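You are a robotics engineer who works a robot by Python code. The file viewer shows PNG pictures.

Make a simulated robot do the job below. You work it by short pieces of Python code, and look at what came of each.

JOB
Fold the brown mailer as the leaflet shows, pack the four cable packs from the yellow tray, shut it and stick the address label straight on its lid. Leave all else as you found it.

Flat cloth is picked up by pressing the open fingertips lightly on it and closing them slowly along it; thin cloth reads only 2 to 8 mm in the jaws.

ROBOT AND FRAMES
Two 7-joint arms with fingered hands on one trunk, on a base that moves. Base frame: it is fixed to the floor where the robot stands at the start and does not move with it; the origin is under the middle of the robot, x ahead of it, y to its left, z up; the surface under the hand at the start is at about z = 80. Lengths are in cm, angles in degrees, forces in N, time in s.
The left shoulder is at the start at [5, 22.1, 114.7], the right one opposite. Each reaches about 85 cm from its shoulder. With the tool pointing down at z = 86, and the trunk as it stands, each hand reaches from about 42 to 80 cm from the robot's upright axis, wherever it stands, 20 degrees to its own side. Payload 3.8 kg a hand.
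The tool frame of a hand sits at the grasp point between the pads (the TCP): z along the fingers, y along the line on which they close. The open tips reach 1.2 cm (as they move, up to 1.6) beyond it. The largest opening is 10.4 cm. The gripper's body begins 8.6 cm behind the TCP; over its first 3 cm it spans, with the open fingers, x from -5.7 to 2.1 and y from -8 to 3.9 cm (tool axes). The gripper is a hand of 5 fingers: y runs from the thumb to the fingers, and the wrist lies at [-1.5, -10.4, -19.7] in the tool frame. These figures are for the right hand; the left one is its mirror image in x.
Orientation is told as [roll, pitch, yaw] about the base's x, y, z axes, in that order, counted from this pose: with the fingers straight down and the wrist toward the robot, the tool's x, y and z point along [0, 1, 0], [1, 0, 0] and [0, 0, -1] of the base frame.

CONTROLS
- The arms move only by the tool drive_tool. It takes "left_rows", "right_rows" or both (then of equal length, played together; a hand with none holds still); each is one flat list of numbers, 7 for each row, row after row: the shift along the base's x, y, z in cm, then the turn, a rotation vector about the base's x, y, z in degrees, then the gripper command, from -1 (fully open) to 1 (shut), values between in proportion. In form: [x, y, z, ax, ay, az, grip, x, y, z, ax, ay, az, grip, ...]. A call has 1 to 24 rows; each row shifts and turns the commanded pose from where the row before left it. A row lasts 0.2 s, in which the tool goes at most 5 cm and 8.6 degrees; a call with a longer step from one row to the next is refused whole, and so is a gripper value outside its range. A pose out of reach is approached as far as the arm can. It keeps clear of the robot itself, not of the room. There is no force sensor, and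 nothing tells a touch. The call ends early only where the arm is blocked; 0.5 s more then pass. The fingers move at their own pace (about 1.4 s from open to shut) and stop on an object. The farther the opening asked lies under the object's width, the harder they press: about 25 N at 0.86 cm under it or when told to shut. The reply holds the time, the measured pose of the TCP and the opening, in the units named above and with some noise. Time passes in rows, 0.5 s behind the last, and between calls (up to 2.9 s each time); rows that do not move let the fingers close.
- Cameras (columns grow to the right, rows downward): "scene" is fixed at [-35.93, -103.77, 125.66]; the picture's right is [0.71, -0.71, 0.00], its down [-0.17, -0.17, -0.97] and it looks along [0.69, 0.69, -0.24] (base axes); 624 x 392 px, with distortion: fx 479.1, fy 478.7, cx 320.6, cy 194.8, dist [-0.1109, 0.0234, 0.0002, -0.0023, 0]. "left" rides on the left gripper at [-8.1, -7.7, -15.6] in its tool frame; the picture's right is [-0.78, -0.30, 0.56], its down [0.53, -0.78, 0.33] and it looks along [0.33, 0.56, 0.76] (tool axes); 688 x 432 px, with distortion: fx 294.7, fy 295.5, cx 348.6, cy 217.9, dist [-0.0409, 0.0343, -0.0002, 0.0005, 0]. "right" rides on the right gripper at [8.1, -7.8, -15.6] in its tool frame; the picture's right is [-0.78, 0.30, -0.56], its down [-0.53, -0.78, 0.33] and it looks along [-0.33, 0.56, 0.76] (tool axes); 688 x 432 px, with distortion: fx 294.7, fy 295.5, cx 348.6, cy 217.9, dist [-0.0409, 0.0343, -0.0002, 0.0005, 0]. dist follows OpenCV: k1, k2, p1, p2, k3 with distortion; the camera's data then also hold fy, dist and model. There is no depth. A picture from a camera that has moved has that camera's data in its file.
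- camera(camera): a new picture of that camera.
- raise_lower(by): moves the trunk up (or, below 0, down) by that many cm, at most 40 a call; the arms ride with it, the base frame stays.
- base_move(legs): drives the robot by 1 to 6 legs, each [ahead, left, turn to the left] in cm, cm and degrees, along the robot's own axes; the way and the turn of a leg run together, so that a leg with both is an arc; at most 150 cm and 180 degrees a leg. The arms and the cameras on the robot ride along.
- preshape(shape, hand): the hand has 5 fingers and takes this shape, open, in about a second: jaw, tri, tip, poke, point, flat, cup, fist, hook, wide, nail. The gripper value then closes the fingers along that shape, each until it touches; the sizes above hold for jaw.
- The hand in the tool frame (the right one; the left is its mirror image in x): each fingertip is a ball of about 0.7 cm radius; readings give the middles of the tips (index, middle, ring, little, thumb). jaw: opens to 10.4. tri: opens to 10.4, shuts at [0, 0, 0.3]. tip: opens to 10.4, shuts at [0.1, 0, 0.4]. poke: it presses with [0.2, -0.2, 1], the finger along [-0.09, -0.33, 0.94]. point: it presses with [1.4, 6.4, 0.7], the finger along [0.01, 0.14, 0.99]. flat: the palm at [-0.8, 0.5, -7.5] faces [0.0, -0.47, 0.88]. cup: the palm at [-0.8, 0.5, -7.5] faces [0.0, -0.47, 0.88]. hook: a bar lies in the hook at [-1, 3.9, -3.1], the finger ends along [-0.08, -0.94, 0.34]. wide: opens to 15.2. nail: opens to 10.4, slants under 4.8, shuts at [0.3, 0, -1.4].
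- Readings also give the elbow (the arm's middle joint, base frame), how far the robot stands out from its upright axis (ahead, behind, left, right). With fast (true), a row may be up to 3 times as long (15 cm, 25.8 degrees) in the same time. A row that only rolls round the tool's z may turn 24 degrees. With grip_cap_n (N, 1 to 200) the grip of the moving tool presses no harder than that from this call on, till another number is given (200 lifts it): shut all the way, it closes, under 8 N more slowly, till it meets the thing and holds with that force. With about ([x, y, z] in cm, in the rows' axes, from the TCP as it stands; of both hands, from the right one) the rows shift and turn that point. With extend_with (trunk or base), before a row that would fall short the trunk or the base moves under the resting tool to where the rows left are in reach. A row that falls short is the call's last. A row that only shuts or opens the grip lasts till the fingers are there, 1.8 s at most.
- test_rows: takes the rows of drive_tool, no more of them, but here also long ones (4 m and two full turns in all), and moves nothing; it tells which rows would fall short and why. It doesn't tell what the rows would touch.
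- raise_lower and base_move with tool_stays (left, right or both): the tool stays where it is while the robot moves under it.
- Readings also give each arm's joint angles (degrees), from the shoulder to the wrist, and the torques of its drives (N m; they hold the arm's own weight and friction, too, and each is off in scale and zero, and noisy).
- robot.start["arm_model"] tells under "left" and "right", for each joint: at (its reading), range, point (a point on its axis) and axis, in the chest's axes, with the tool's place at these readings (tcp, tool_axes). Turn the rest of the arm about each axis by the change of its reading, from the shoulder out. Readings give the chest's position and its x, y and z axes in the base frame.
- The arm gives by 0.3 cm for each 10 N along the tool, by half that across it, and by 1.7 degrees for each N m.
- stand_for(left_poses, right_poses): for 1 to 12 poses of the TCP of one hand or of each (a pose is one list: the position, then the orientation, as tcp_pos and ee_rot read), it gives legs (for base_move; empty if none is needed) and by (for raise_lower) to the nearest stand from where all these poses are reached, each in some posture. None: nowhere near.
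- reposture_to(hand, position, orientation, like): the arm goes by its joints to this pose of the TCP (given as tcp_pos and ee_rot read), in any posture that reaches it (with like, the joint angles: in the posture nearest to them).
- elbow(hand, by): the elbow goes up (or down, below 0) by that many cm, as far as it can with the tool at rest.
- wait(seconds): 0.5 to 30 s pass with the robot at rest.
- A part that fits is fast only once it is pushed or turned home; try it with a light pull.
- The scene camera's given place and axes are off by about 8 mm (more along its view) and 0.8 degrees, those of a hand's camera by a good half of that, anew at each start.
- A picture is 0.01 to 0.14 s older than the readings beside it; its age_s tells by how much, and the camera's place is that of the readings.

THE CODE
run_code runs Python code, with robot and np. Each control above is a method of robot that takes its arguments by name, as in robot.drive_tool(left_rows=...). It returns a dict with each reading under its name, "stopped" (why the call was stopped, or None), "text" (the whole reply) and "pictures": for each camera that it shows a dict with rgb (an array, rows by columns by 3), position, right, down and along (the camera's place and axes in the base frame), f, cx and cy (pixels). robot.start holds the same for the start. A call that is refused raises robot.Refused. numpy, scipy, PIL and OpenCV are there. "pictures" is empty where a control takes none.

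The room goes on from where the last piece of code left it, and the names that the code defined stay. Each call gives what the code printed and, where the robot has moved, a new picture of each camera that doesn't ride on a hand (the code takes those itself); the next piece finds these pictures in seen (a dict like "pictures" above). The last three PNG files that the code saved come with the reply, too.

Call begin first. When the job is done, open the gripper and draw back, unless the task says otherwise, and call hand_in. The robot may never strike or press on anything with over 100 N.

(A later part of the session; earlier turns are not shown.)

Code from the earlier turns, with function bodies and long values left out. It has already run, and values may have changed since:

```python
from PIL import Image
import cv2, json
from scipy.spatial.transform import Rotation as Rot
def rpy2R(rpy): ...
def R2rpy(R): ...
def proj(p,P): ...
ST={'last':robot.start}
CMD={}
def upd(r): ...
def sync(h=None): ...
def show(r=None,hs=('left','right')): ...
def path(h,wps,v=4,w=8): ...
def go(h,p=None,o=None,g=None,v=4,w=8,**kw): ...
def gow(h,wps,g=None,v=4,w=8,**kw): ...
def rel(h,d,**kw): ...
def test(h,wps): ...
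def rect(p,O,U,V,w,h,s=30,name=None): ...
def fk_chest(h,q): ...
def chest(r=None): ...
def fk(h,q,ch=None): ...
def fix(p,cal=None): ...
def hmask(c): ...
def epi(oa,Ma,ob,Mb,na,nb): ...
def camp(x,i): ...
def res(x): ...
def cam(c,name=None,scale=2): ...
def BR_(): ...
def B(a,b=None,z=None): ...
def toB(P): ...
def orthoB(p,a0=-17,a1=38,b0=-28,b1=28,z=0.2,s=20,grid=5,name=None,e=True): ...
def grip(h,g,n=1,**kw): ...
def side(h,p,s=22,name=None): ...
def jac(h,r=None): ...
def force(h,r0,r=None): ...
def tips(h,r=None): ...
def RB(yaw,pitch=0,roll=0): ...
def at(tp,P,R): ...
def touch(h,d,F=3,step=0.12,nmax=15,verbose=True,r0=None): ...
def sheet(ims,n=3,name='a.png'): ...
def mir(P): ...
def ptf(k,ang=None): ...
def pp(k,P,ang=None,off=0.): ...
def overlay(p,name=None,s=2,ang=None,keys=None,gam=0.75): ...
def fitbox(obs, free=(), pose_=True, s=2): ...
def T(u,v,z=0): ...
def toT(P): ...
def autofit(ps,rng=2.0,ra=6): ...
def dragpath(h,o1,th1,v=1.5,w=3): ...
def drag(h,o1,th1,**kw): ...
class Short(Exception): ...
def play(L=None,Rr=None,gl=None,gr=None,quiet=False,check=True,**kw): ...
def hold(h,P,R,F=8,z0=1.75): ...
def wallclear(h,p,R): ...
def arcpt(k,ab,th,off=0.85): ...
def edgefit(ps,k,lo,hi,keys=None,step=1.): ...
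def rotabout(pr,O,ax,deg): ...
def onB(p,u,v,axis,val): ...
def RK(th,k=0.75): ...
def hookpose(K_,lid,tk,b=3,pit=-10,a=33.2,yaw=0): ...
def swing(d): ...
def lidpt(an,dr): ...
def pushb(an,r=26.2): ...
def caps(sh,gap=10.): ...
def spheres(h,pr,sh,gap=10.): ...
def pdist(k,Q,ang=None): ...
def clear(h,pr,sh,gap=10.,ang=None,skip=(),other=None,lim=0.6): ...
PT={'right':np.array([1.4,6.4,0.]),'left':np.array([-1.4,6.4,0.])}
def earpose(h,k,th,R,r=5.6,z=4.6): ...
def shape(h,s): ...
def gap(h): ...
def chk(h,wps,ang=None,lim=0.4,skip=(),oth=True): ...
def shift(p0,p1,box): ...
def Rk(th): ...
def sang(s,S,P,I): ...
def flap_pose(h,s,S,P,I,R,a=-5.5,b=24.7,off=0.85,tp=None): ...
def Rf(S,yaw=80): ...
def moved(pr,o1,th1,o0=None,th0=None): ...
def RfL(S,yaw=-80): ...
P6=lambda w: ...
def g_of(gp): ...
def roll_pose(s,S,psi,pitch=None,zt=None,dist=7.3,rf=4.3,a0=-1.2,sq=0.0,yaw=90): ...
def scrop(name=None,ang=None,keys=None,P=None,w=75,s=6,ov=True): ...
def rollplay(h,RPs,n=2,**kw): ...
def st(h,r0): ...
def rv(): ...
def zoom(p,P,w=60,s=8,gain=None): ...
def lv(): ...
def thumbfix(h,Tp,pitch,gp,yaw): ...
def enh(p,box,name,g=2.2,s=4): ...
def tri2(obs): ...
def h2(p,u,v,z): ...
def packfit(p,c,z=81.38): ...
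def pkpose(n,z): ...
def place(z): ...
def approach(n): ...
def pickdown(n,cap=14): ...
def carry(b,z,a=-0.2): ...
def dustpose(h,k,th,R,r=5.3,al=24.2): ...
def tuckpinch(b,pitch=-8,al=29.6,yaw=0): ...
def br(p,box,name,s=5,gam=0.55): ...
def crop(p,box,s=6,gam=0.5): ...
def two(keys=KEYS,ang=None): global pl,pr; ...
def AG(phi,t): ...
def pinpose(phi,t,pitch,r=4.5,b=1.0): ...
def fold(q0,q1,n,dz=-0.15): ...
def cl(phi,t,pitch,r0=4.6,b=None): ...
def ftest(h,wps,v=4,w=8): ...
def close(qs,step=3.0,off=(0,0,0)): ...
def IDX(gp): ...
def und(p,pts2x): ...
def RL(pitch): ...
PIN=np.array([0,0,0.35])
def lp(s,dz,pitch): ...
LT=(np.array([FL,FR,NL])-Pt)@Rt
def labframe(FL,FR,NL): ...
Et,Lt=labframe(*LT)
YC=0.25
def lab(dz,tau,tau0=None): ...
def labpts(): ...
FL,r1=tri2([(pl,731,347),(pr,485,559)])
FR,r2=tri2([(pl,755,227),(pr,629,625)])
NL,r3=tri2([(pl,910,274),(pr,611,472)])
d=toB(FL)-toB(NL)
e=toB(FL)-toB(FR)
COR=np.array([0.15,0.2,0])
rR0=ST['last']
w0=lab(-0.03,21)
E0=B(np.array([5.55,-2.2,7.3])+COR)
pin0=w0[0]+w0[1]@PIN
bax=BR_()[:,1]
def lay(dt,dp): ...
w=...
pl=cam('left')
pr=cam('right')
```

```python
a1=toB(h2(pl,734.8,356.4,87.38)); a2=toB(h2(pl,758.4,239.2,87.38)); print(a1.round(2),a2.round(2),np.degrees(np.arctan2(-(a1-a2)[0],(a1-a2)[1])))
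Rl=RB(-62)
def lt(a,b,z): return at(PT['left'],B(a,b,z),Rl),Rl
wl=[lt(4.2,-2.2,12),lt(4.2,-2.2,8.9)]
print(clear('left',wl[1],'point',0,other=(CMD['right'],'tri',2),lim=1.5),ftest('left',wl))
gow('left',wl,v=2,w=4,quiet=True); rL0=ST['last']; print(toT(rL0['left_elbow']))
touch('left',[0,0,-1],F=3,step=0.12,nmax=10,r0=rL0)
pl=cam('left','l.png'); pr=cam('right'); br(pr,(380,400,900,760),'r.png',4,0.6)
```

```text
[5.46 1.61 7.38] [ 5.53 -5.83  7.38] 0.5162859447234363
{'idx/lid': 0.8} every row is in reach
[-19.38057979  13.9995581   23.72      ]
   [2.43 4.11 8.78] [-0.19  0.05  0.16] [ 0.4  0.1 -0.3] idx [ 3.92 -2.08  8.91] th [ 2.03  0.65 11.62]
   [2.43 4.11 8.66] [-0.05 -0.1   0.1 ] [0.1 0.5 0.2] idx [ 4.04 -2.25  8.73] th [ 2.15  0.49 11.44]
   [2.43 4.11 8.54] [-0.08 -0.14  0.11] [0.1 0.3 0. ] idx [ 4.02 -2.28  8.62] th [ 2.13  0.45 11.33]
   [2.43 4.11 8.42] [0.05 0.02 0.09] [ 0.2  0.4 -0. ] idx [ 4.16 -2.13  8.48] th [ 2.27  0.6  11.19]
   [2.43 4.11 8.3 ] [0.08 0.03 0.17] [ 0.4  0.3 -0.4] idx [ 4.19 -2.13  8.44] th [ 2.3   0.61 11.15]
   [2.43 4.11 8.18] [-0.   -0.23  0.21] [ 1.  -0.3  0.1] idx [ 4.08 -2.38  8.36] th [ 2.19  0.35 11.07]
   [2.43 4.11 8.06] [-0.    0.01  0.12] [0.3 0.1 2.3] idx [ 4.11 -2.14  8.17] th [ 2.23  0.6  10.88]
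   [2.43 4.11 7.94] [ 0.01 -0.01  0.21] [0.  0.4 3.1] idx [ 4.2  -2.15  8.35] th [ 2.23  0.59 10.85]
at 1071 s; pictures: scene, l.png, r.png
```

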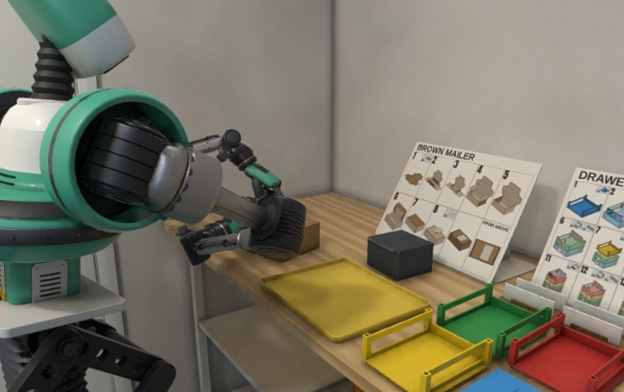

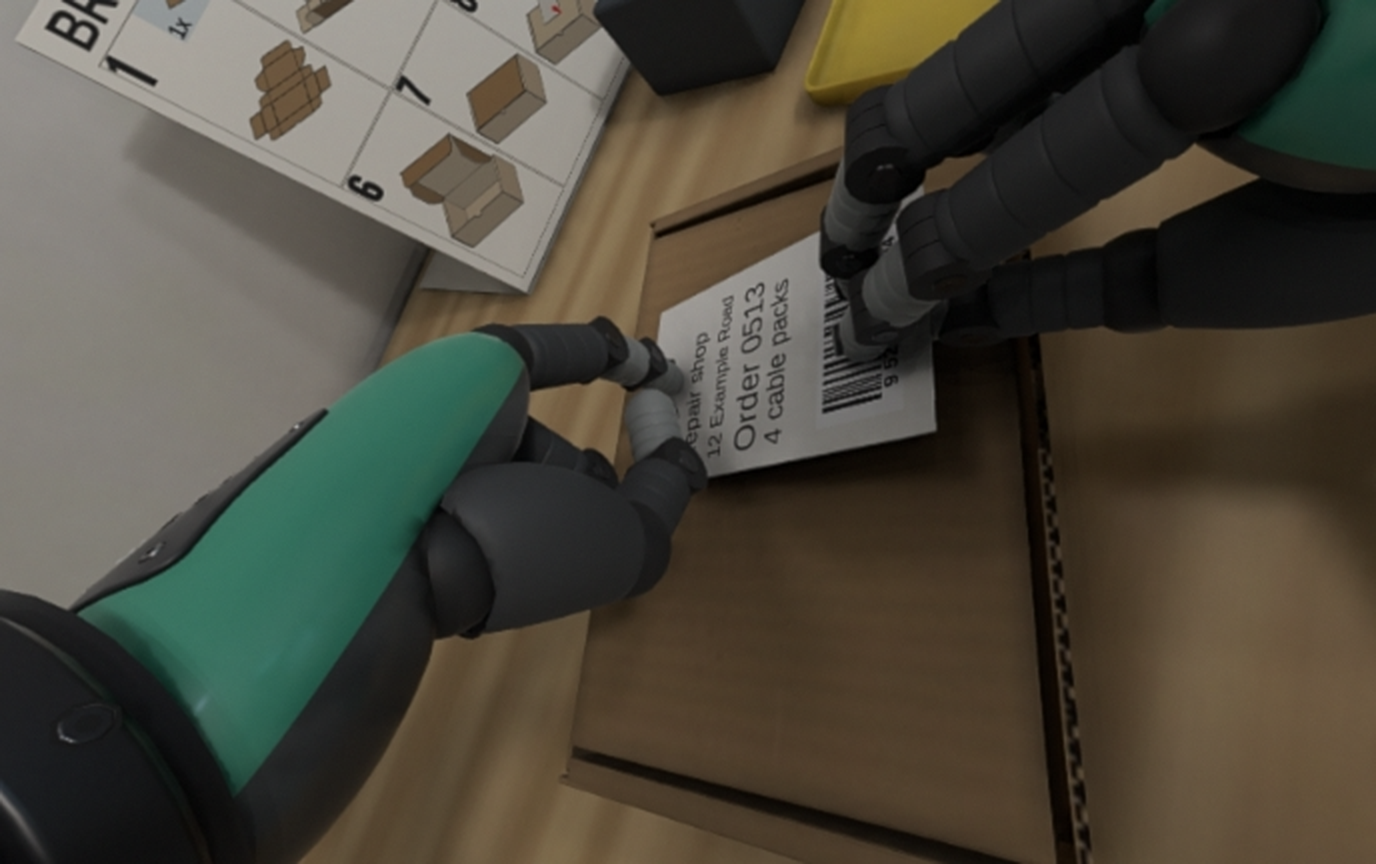

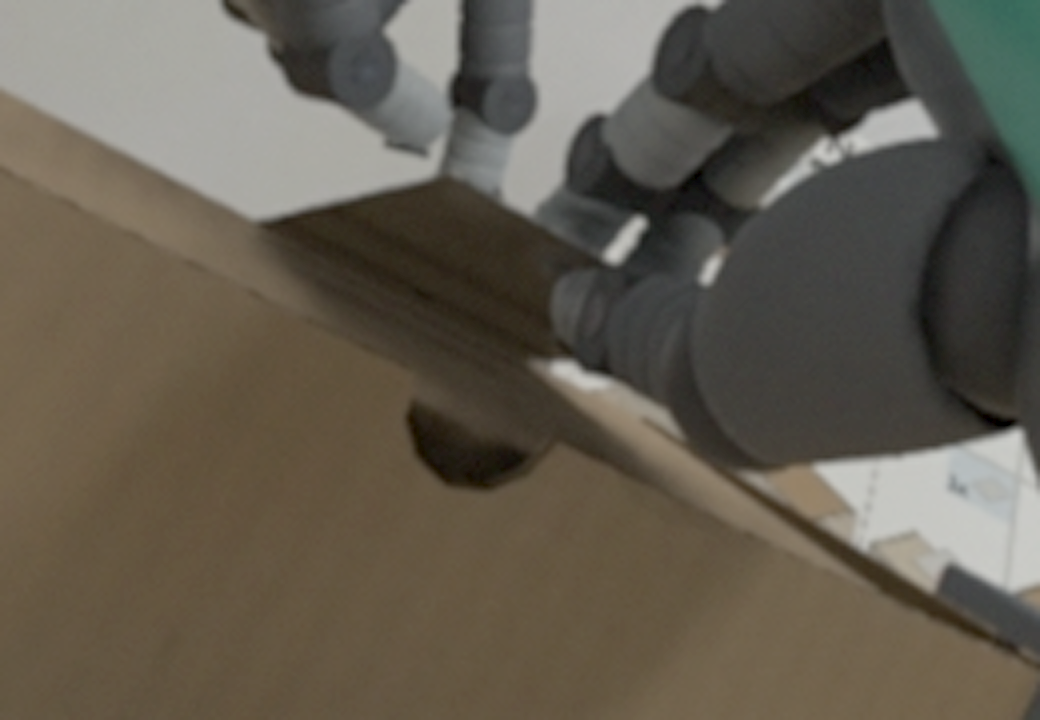

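```python
p,Rr_=CMD['right']
ps=[(p+Rr_[:,1]*0.5*f,Rr_) for f in np.linspace(0,1,5)[1:]]
play(Rr=ps+[ps[-1]]*2,gr=g_of(1.2),quiet=True); st('right',rR0); st('left',rL0)
p,Rr_=CMD['right']; pL,RL_=CMD['left']
n=12
play(Rr=[(p+BR_()@np.array([-3.0*i/n,0,0]),Rr_) for i in range(1,n+1)],L=[(pL+np.array([0,0,-0.25*i/n]),RL_) for i in range(1,n+1)],quiet=True); st('right',rR0); st('left',rL0)
pl=cam('left','l.png'); pr=cam('right'); br(pr,(380,400,900,760),'r.png',4,0.6)
```

```text
gap 1.63 idx [-3.22 -1.49 11.17] mid [-3.27 -3.26 11.04] th [-4.41 -2.26  8.45] F [ 0.8  0.4 -0.3]
gap 0.0 idx [ 4.27 -2.2   8.06] mid [ 3.17  5.18 13.86] th [ 2.37  0.53 10.8 ] F [ 0.6 -0.7  1.6]
gap 1.14 idx [-6.28 -1.25 11.28] mid [-6.33 -3.03 11.15] th [-7.41 -1.99  8.67] F [1.2 0.1 0.4]
gap 0.0 idx [ 4.01 -1.94  7.91] mid [ 3.03  5.24 13.67] th [ 2.23  0.59 10.61] F [1.  0.1 1.6]
at 1076 s; pictures: scene, l.png, r.png
```

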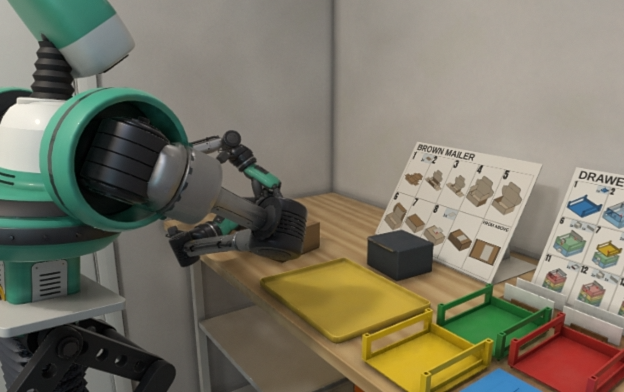

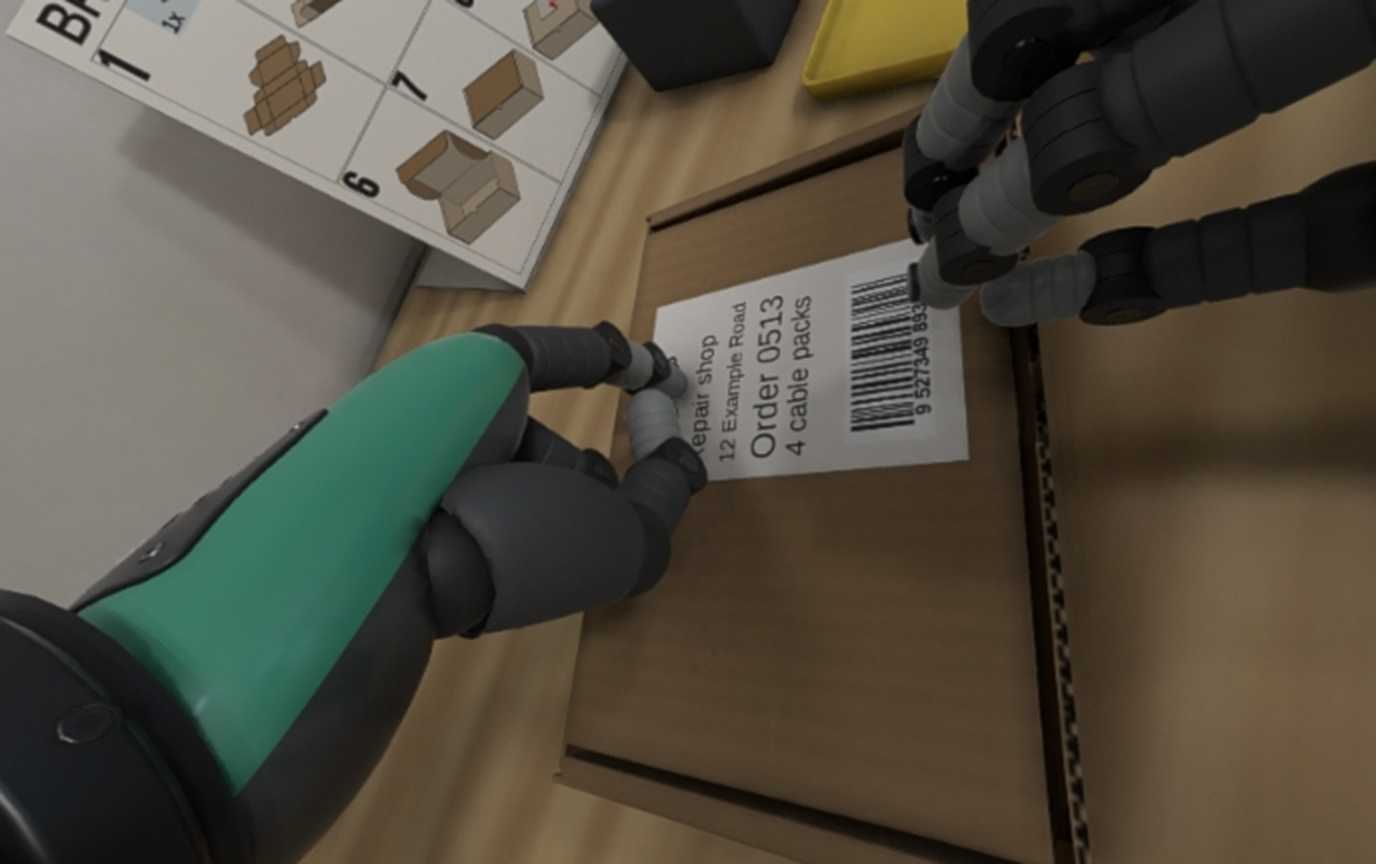

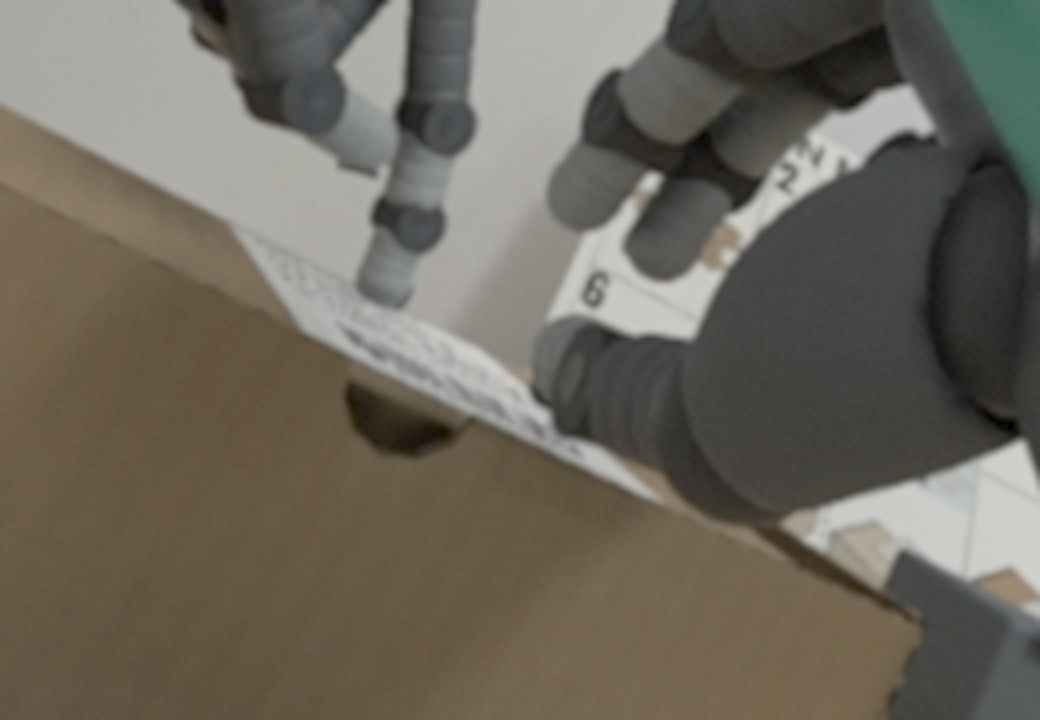

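```python
p,Rr_=CMD['right']
wr=[(p+BR_()@np.array([-1,0,5.]),RB(0,-55)),(B(-6,-16,20),RB(15,-30)),(B(-2,-20,20),RB(45,-10))]
chk('right',wr,lim=1.0); print(ftest('right',wr))
gow('right',wr,v=3,w=6,quiet=True); print(ST['last']['right_elbow'])
def press(a,b,F=9,first=False):
    if not first:
        gow('left',[(CMD['left'][0]*[1,1,0]+[0,0,89.2],None),lt(a,b,9.2),lt(a,b,8.25)],v=1.5,quiet=True); r0=ST['last']
    else: r0=rL0
    touch('left',[0,0,-1],F=F,step=0.22,nmax=7,verbose=False,r0=r0)
    play(L=[CMD['left']]*4,quiet=True); print((a,b),toB(tips('left')[0]).round(2),force('left',r0).round(1))
press(4.2,-2.2,first=True)
press(-0.1,-2.2,F=11)
pl=cam('left','l.png'); pr=cam('right','r.png')
```

```text
clear right {}
every row is in reach
[10.76, -60.45, 115.14]
(4.2, -2.2) [ 4.16 -2.03  7.84] [0.3 0.2 7.7]
(-0.1, -2.2) [-0.27 -2.22  7.73] [-0.4  0.6  9.1]
at 1087 s; pictures: scene, l.png, r.png
```

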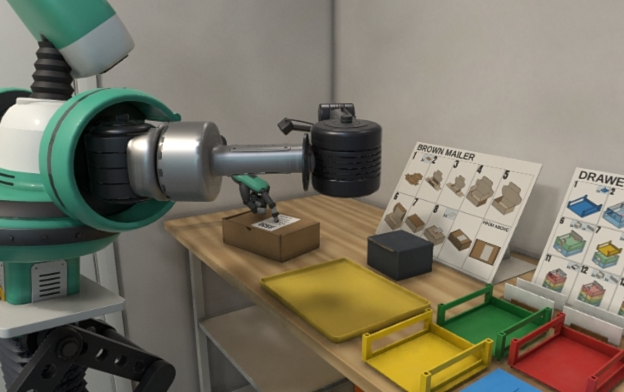

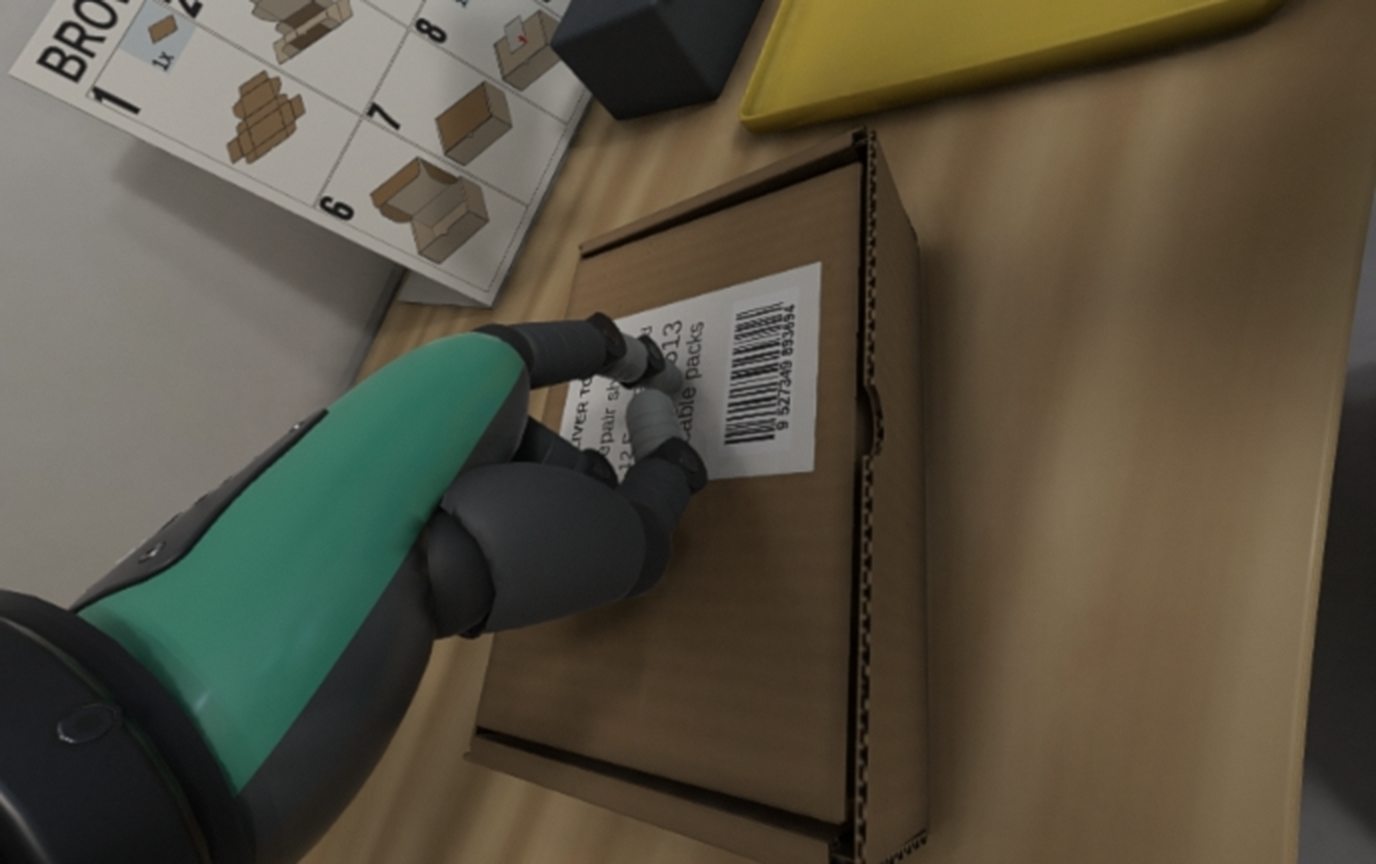

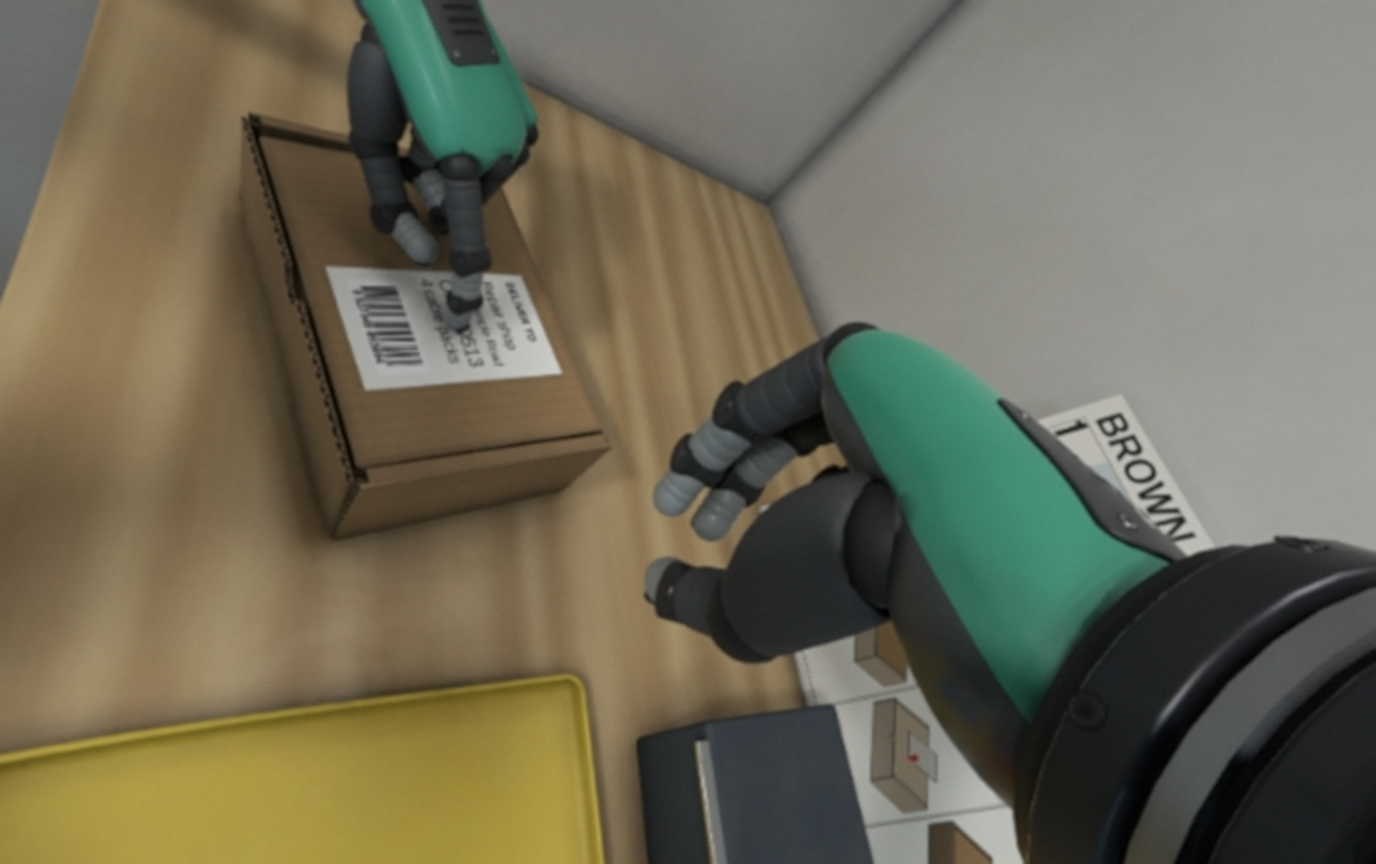

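```python
for a,b in [(4.4,0.4),(4.4,-4.8),(2.1,-2.2),(-0.1,-4.8),(-0.1,0.4),(-2.3,-2.2),(-4.6,0.4),(-4.6,-4.8),(-4.6,-2.2)]:
    press(a,b,F=8)
gow('left',[(CMD['left'][0]+np.array([0,0,2.]),None),lt(2,7,15)],v=2,quiet=True)
pl=cam('left','l.png'); pr=cam('right','r.png')
```

```text
(4.4, 0.4) [4.32 0.54 7.7 ] [-1.1  1.   7.6]
(4.4, -4.8) [ 4.26 -4.69  7.99] [ 0.7 -0.3  7.9]
(2.1, -2.2) [ 2.03 -2.07  7.74] [-0.7  0.8  9.5]
(-0.1, -4.8) [-0.29 -4.77  7.75] [-1.1  0.   8.3]
(-0.1, 0.4) [-0.09  0.38  7.62] [ 1.2  0.4 10.3]
(-2.3, -2.2) [-2.31 -2.25  7.63] [-0.3 -0.   9.8]
(-4.6, 0.4) [-4.53  0.47  7.65] [0.2 0.  9.6]
(-4.6, -4.8) [-4.59 -4.62  7.57] [ 0.6  0.5 10.3]
(-4.6, -2.2) [-4.78 -2.04  7.5 ] [0.5 0.9 8.8]
at 1147 s; pictures: scene, l.png, r.png
```

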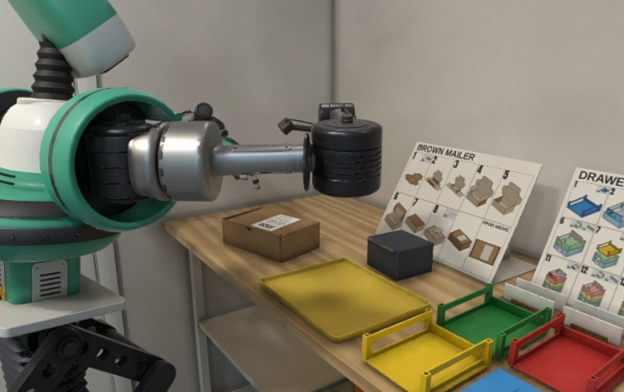

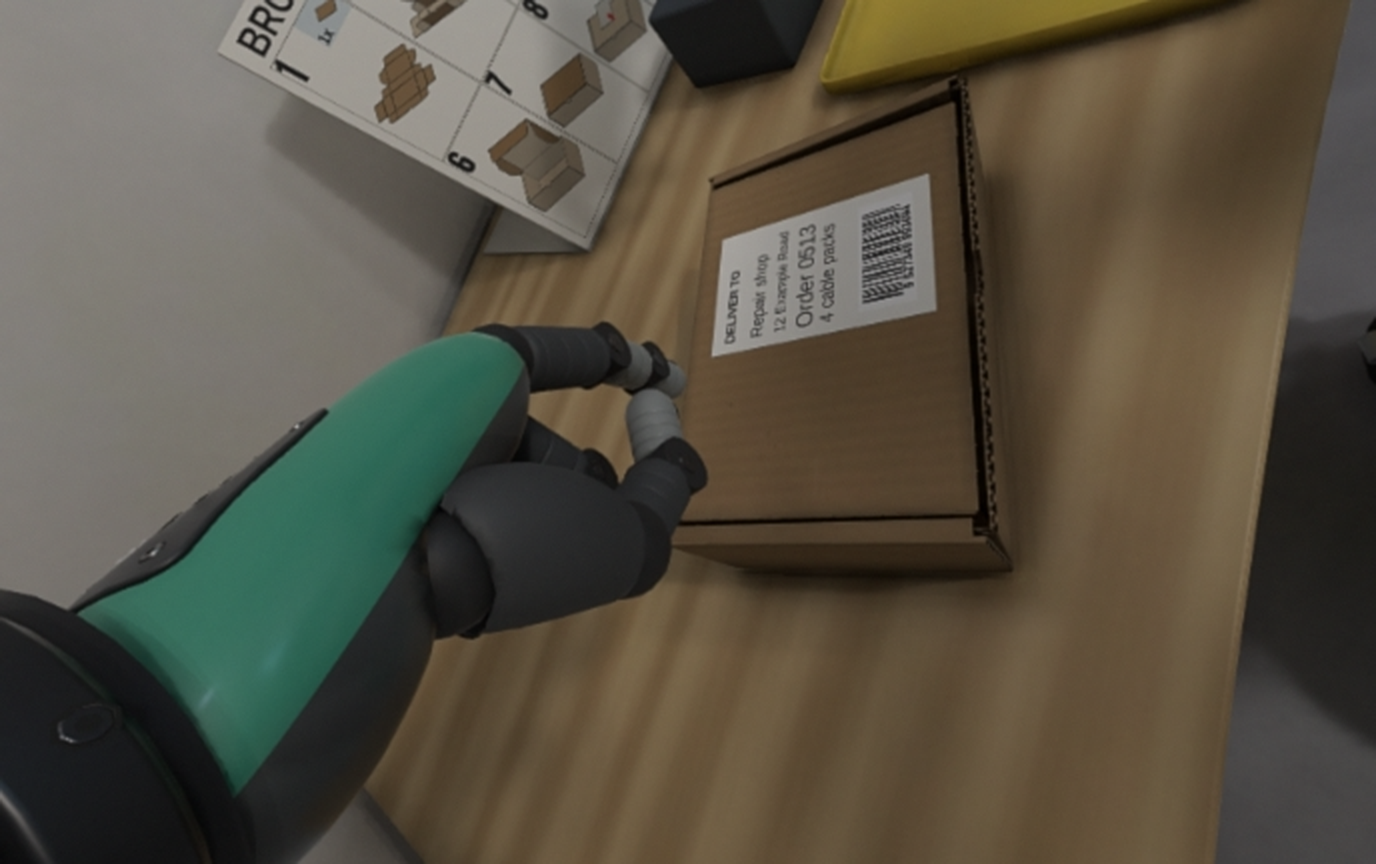

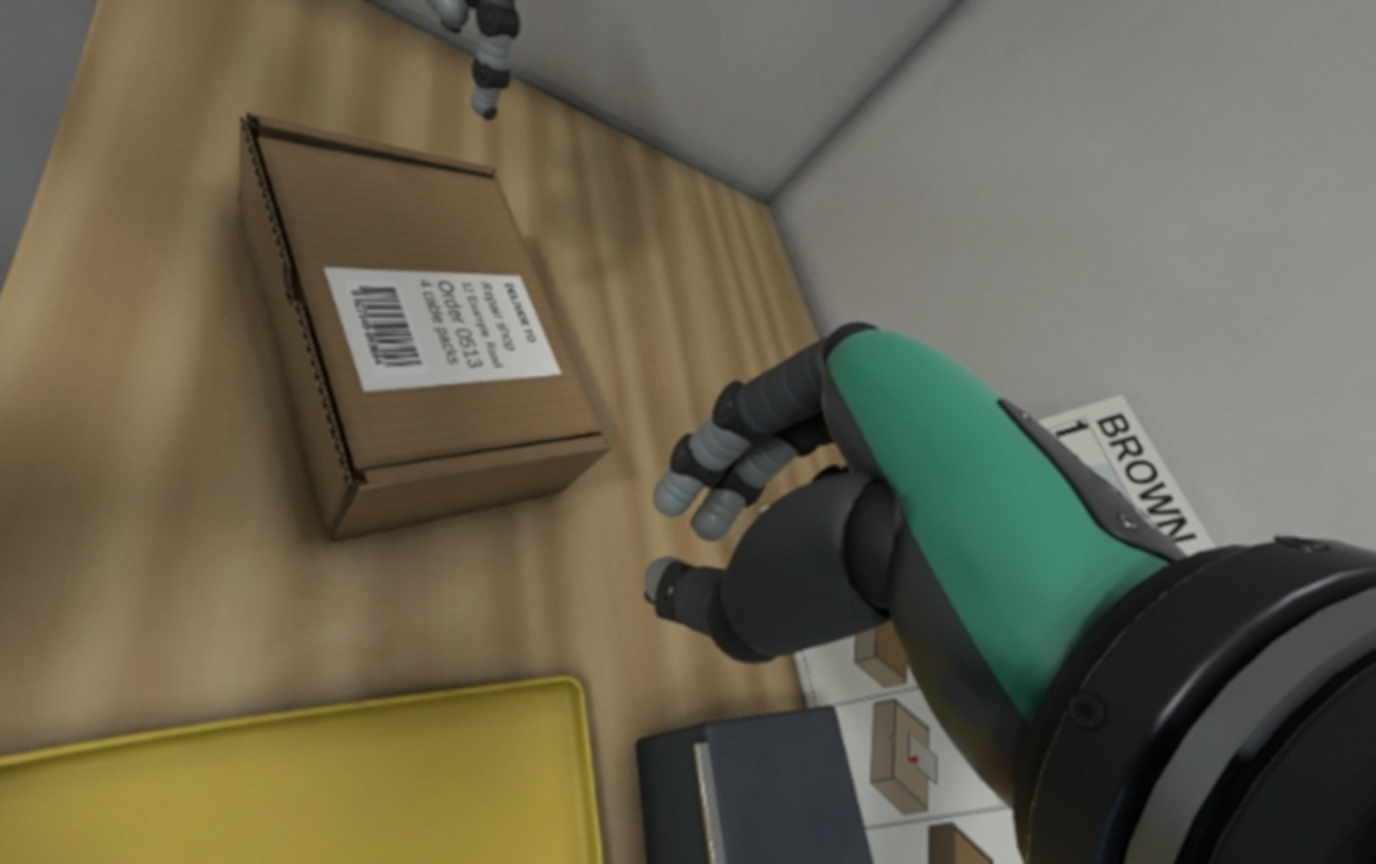

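```python
def rect(p,name=None,z=7.2,s=30):
    As=9-np.arange(18*s)/s; Bs=13-np.arange(26*s)/s; Y,X=np.meshgrid(Bs,As)
    uv=proj(p,B(np.stack([X.ravel(),Y.ravel(),z+0.015*X.ravel()],1))).astype(np.float32)
    im=cv2.remap(p['rgb'],uv[:,0].reshape(X.shape),uv[:,1].reshape(X.shape),cv2.INTER_CUBIC)
    f=im.astype(float); m=((f[...,2]/(f[...,0]+1)>0.85)&(f.mean(2)>90)).astype(np.uint8); m=cv2.morphologyEx(m,cv2.MORPH_CLOSE,np.ones((21,21),np.uint8)); m=cv2.morphologyEx(m,cv2.MORPH_OPEN,np.ones((9,9),np.uint8))
    c=max(cv2.findContours(m,cv2.RETR_EXTERNAL,cv2.CHAIN_APPROX_NONE)[0],key=cv2.contourArea); (u,v),(w,h),an=cv2.minAreaRect(c)
    print('label centre a,b',round(9-v/s,2),round(13-u/s,2),'size',round(w/s,2),round(h/s,2),'angle',round((an+45)%90-45,2))
    return (255*(im/255.)**0.7).astype(np.uint8)
i0=rect(pr); rect(pl)
gow('left',[lt(-3,-1,10),lt(-3,-1,8.2)],v=1.5,quiet=True); r0=ST['last']
touch('left',[0,0,-1],F=2,step=0.12,nmax=8,verbose=False,r0=r0); st('left',r0)
rel('left',BR_()@np.array([0,-0.7,0]),v=0.12,quiet=True); st('left',r0)
gow('left',[(CMD['left'][0]+np.array([0,0,2.]),None),lt(2,7,15)],v=2,quiet=True)
pr=cam('right'); pl=cam('left'); i1=rect(pr); i2=rect(pl)
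Image.fromarray(np.vstack([i0,i1])).save('r.png'); Image.fromarray(i2).save('l.png')
```

```text
label centre a,b 0.01 -2.41 size 11.53 7.69 angle -1.17
label centre a,b -0.17 -2.07 size 7.53 11.4 angle 0.0
gap 9.61 idx [-3.06 -1.02  7.7 ] mid [-4.19  6.32 13.32] th [-4.98  1.68 10.25] F [ 1.3 -1.1  2.4]
gap 9.61 idx [-3.16 -1.37  7.6 ] mid [-4.11  5.77 13.45] th [-4.89  1.11 10.39] F [0.4 1.  4.4]
label centre a,b 0.01 -2.41 size 11.55 7.7 angle -1.08
label centre a,b -0.18 -2.0 size 11.43 7.53 angle 0.0
at 1156 s; pictures: scene, r.png, l.png
```

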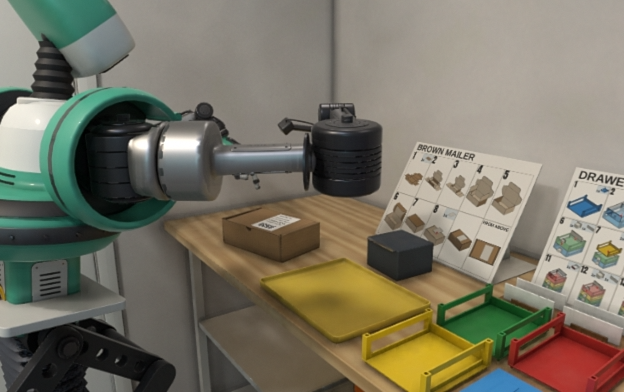

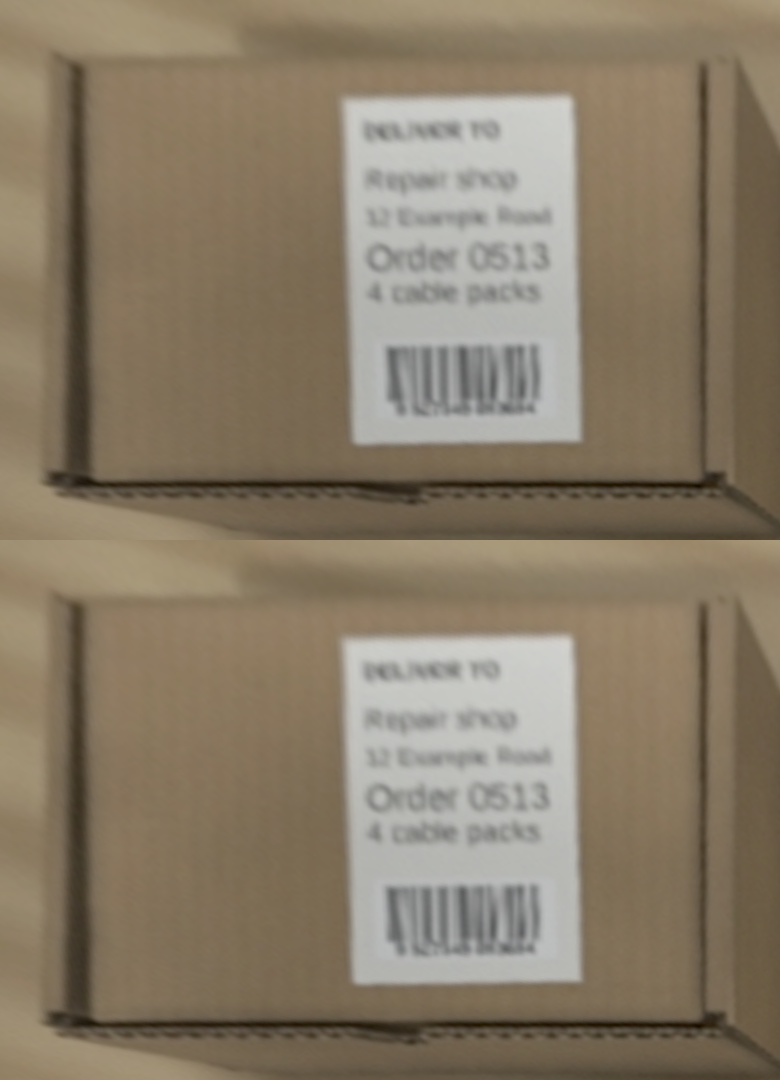

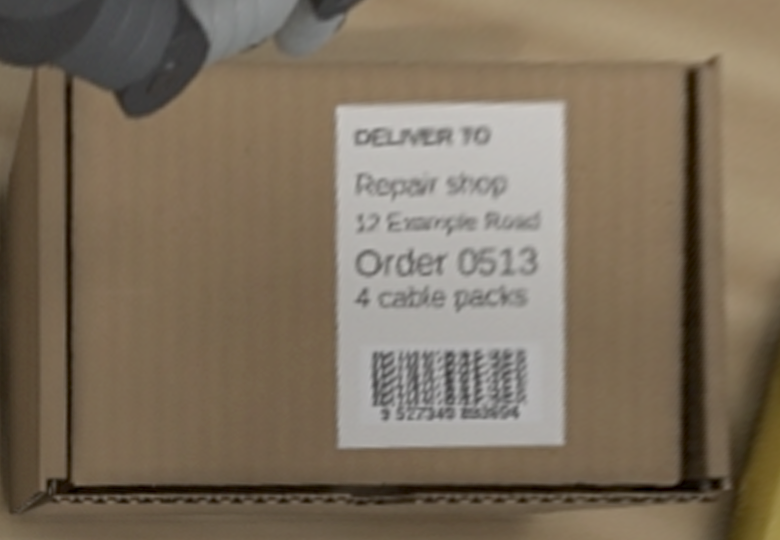

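```python
wl=[(CMD['left'][0]+np.array([-4,0,10.]),RB(-35,-10))]; wr=[(CMD['right'][0]+np.array([-6,-4,7.]),RB(30,-15))]
print(ftest('left',wl),ftest('right',wr))
play(L=path('left',wl),Rr=path('right',wr),quiet=True)
shape('left','jaw'); shape('right','jaw')
r=upd(robot.base_move(legs=[[-12,0,0]])); sync(); show(); print(toT(r['left_elbow']))
upd(robot.wait(seconds=15))
ps=cam('scene'); s0=robot.start['pictures']['scene']['rgb']
Image.fromarray(cv2.resize(np.vstack([s0[120:,140:],ps['rgb'][120:,140:]]),None,fx=2.4,fy=2.4,interpolation=cv2.INTER_CUBIC)).save('s.png')
pl=cam('left','l.png'); pr=cam('right','r.png')
```

```text
every row is in reach every row is in reach
t 1161.2 stopped None
  left [23.88, 6.44, 105.41] [0.3, -10.1, -29.3] gap 9.86 err [0. 0. 0.] q [68.4, 52.9, -37.6, 100.9, 76.3, -72.5, -0.7] elb [-13.92, 25.68, 107.24]
  right [23.02, -31.0, 107.31] [-0.3, -15.1, 35.6] gap 9.6 err [0. 0. 0.] q [105.1, 70.3, -81.8, 121.2, 76.6, -54.2, 29.3] elb [-7.28, -67.26, 116.65]
[-41.12094258  19.68652791  27.24      ]
at 1179 s; pictures: scene, s.png, l.png, r.png
```

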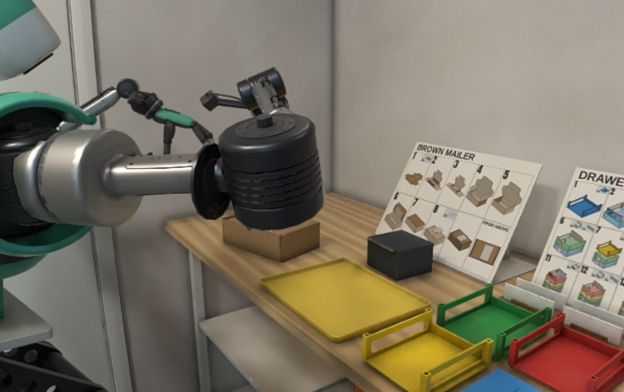

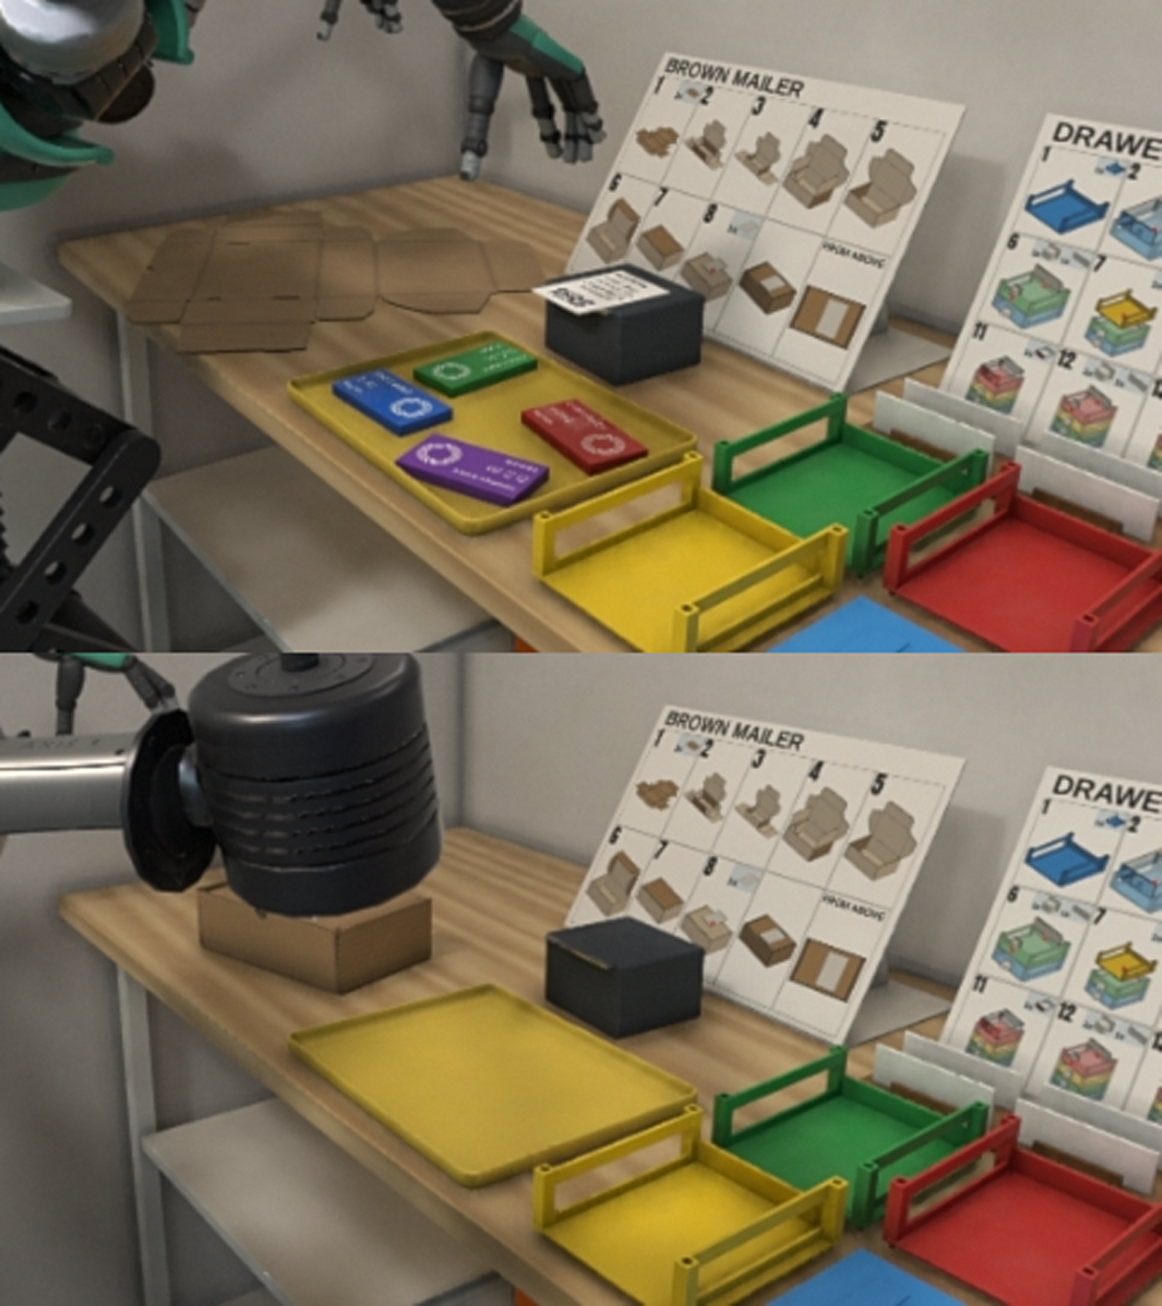

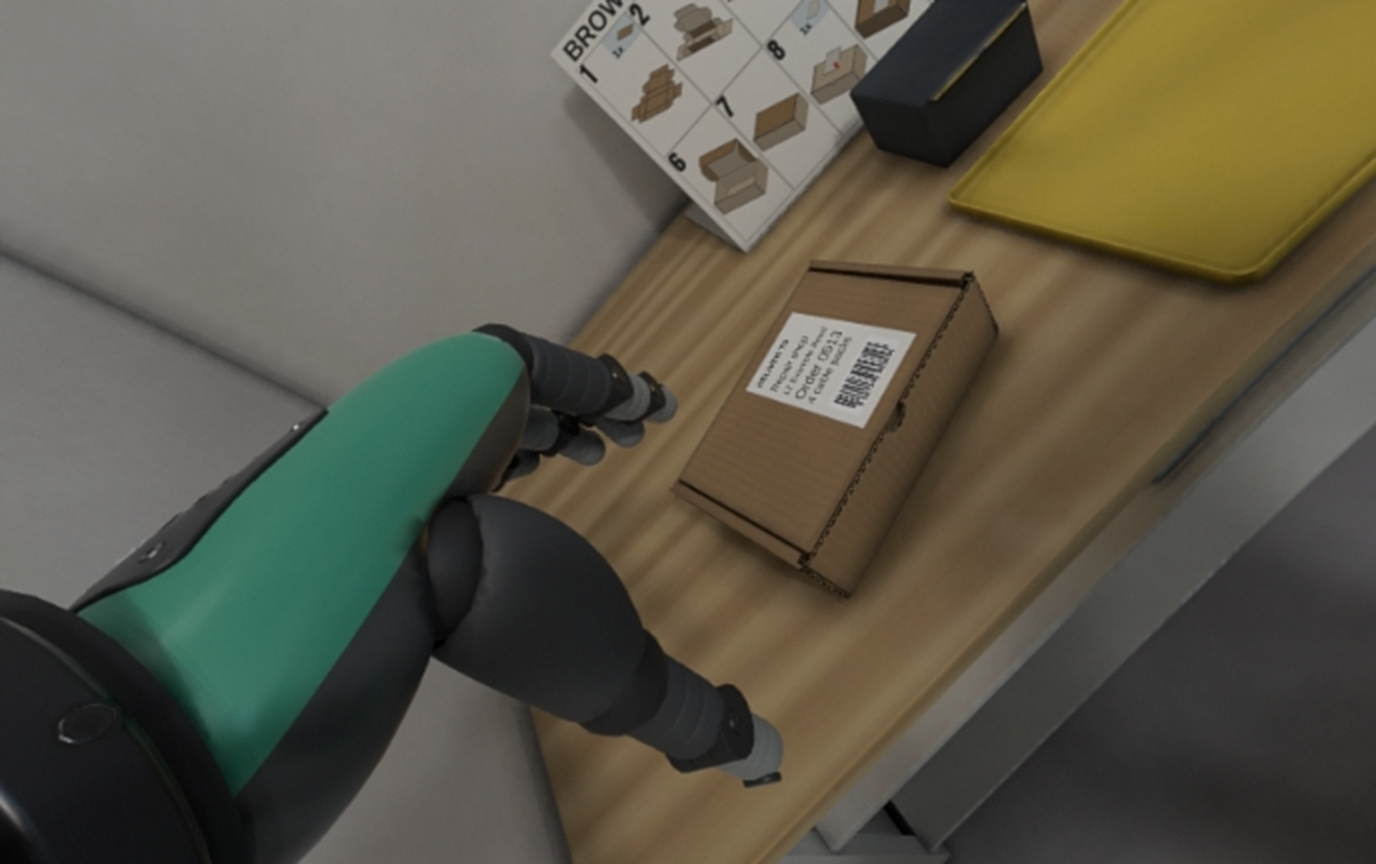

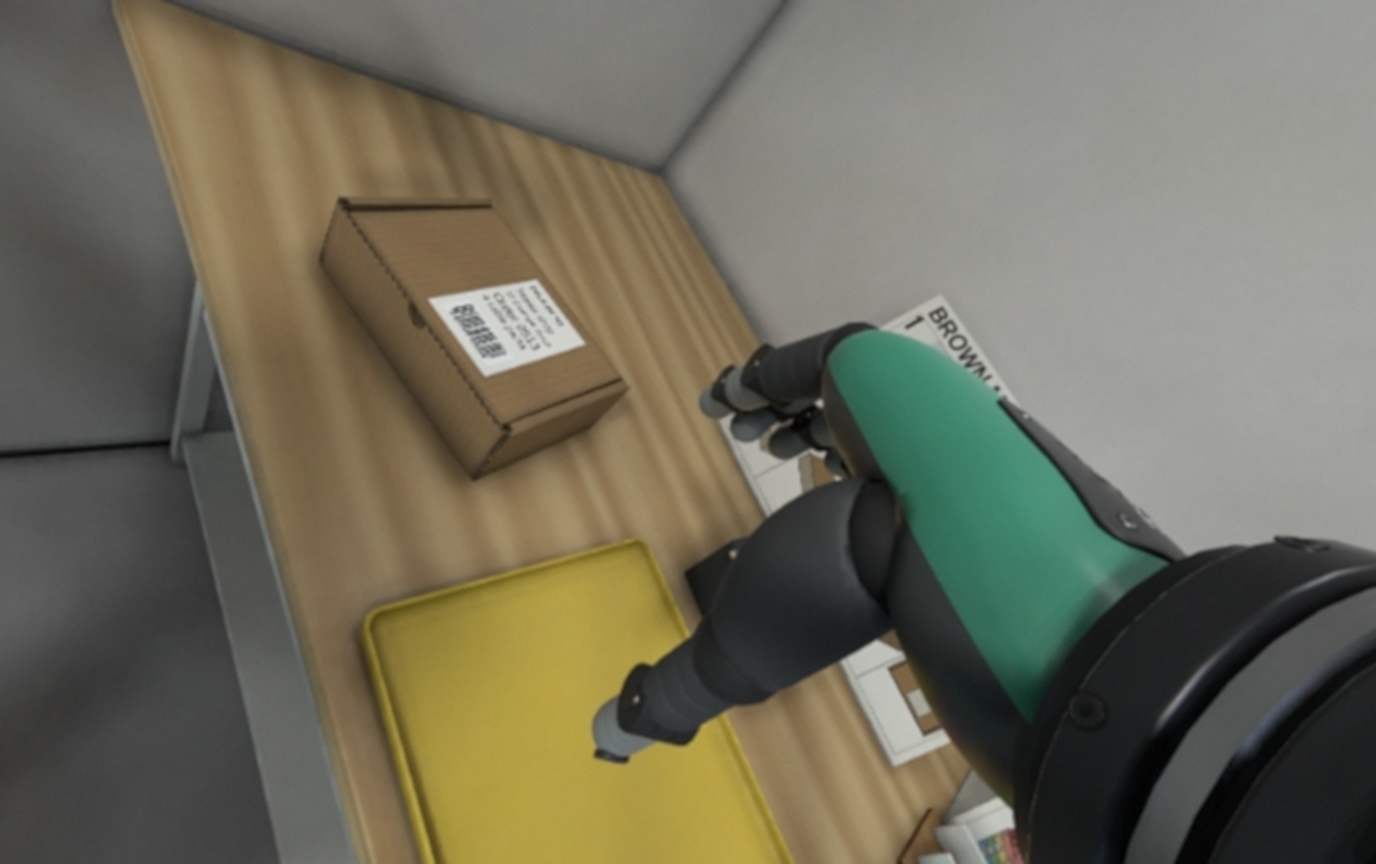

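Request:
hand_in()

```text
Handed in.
```

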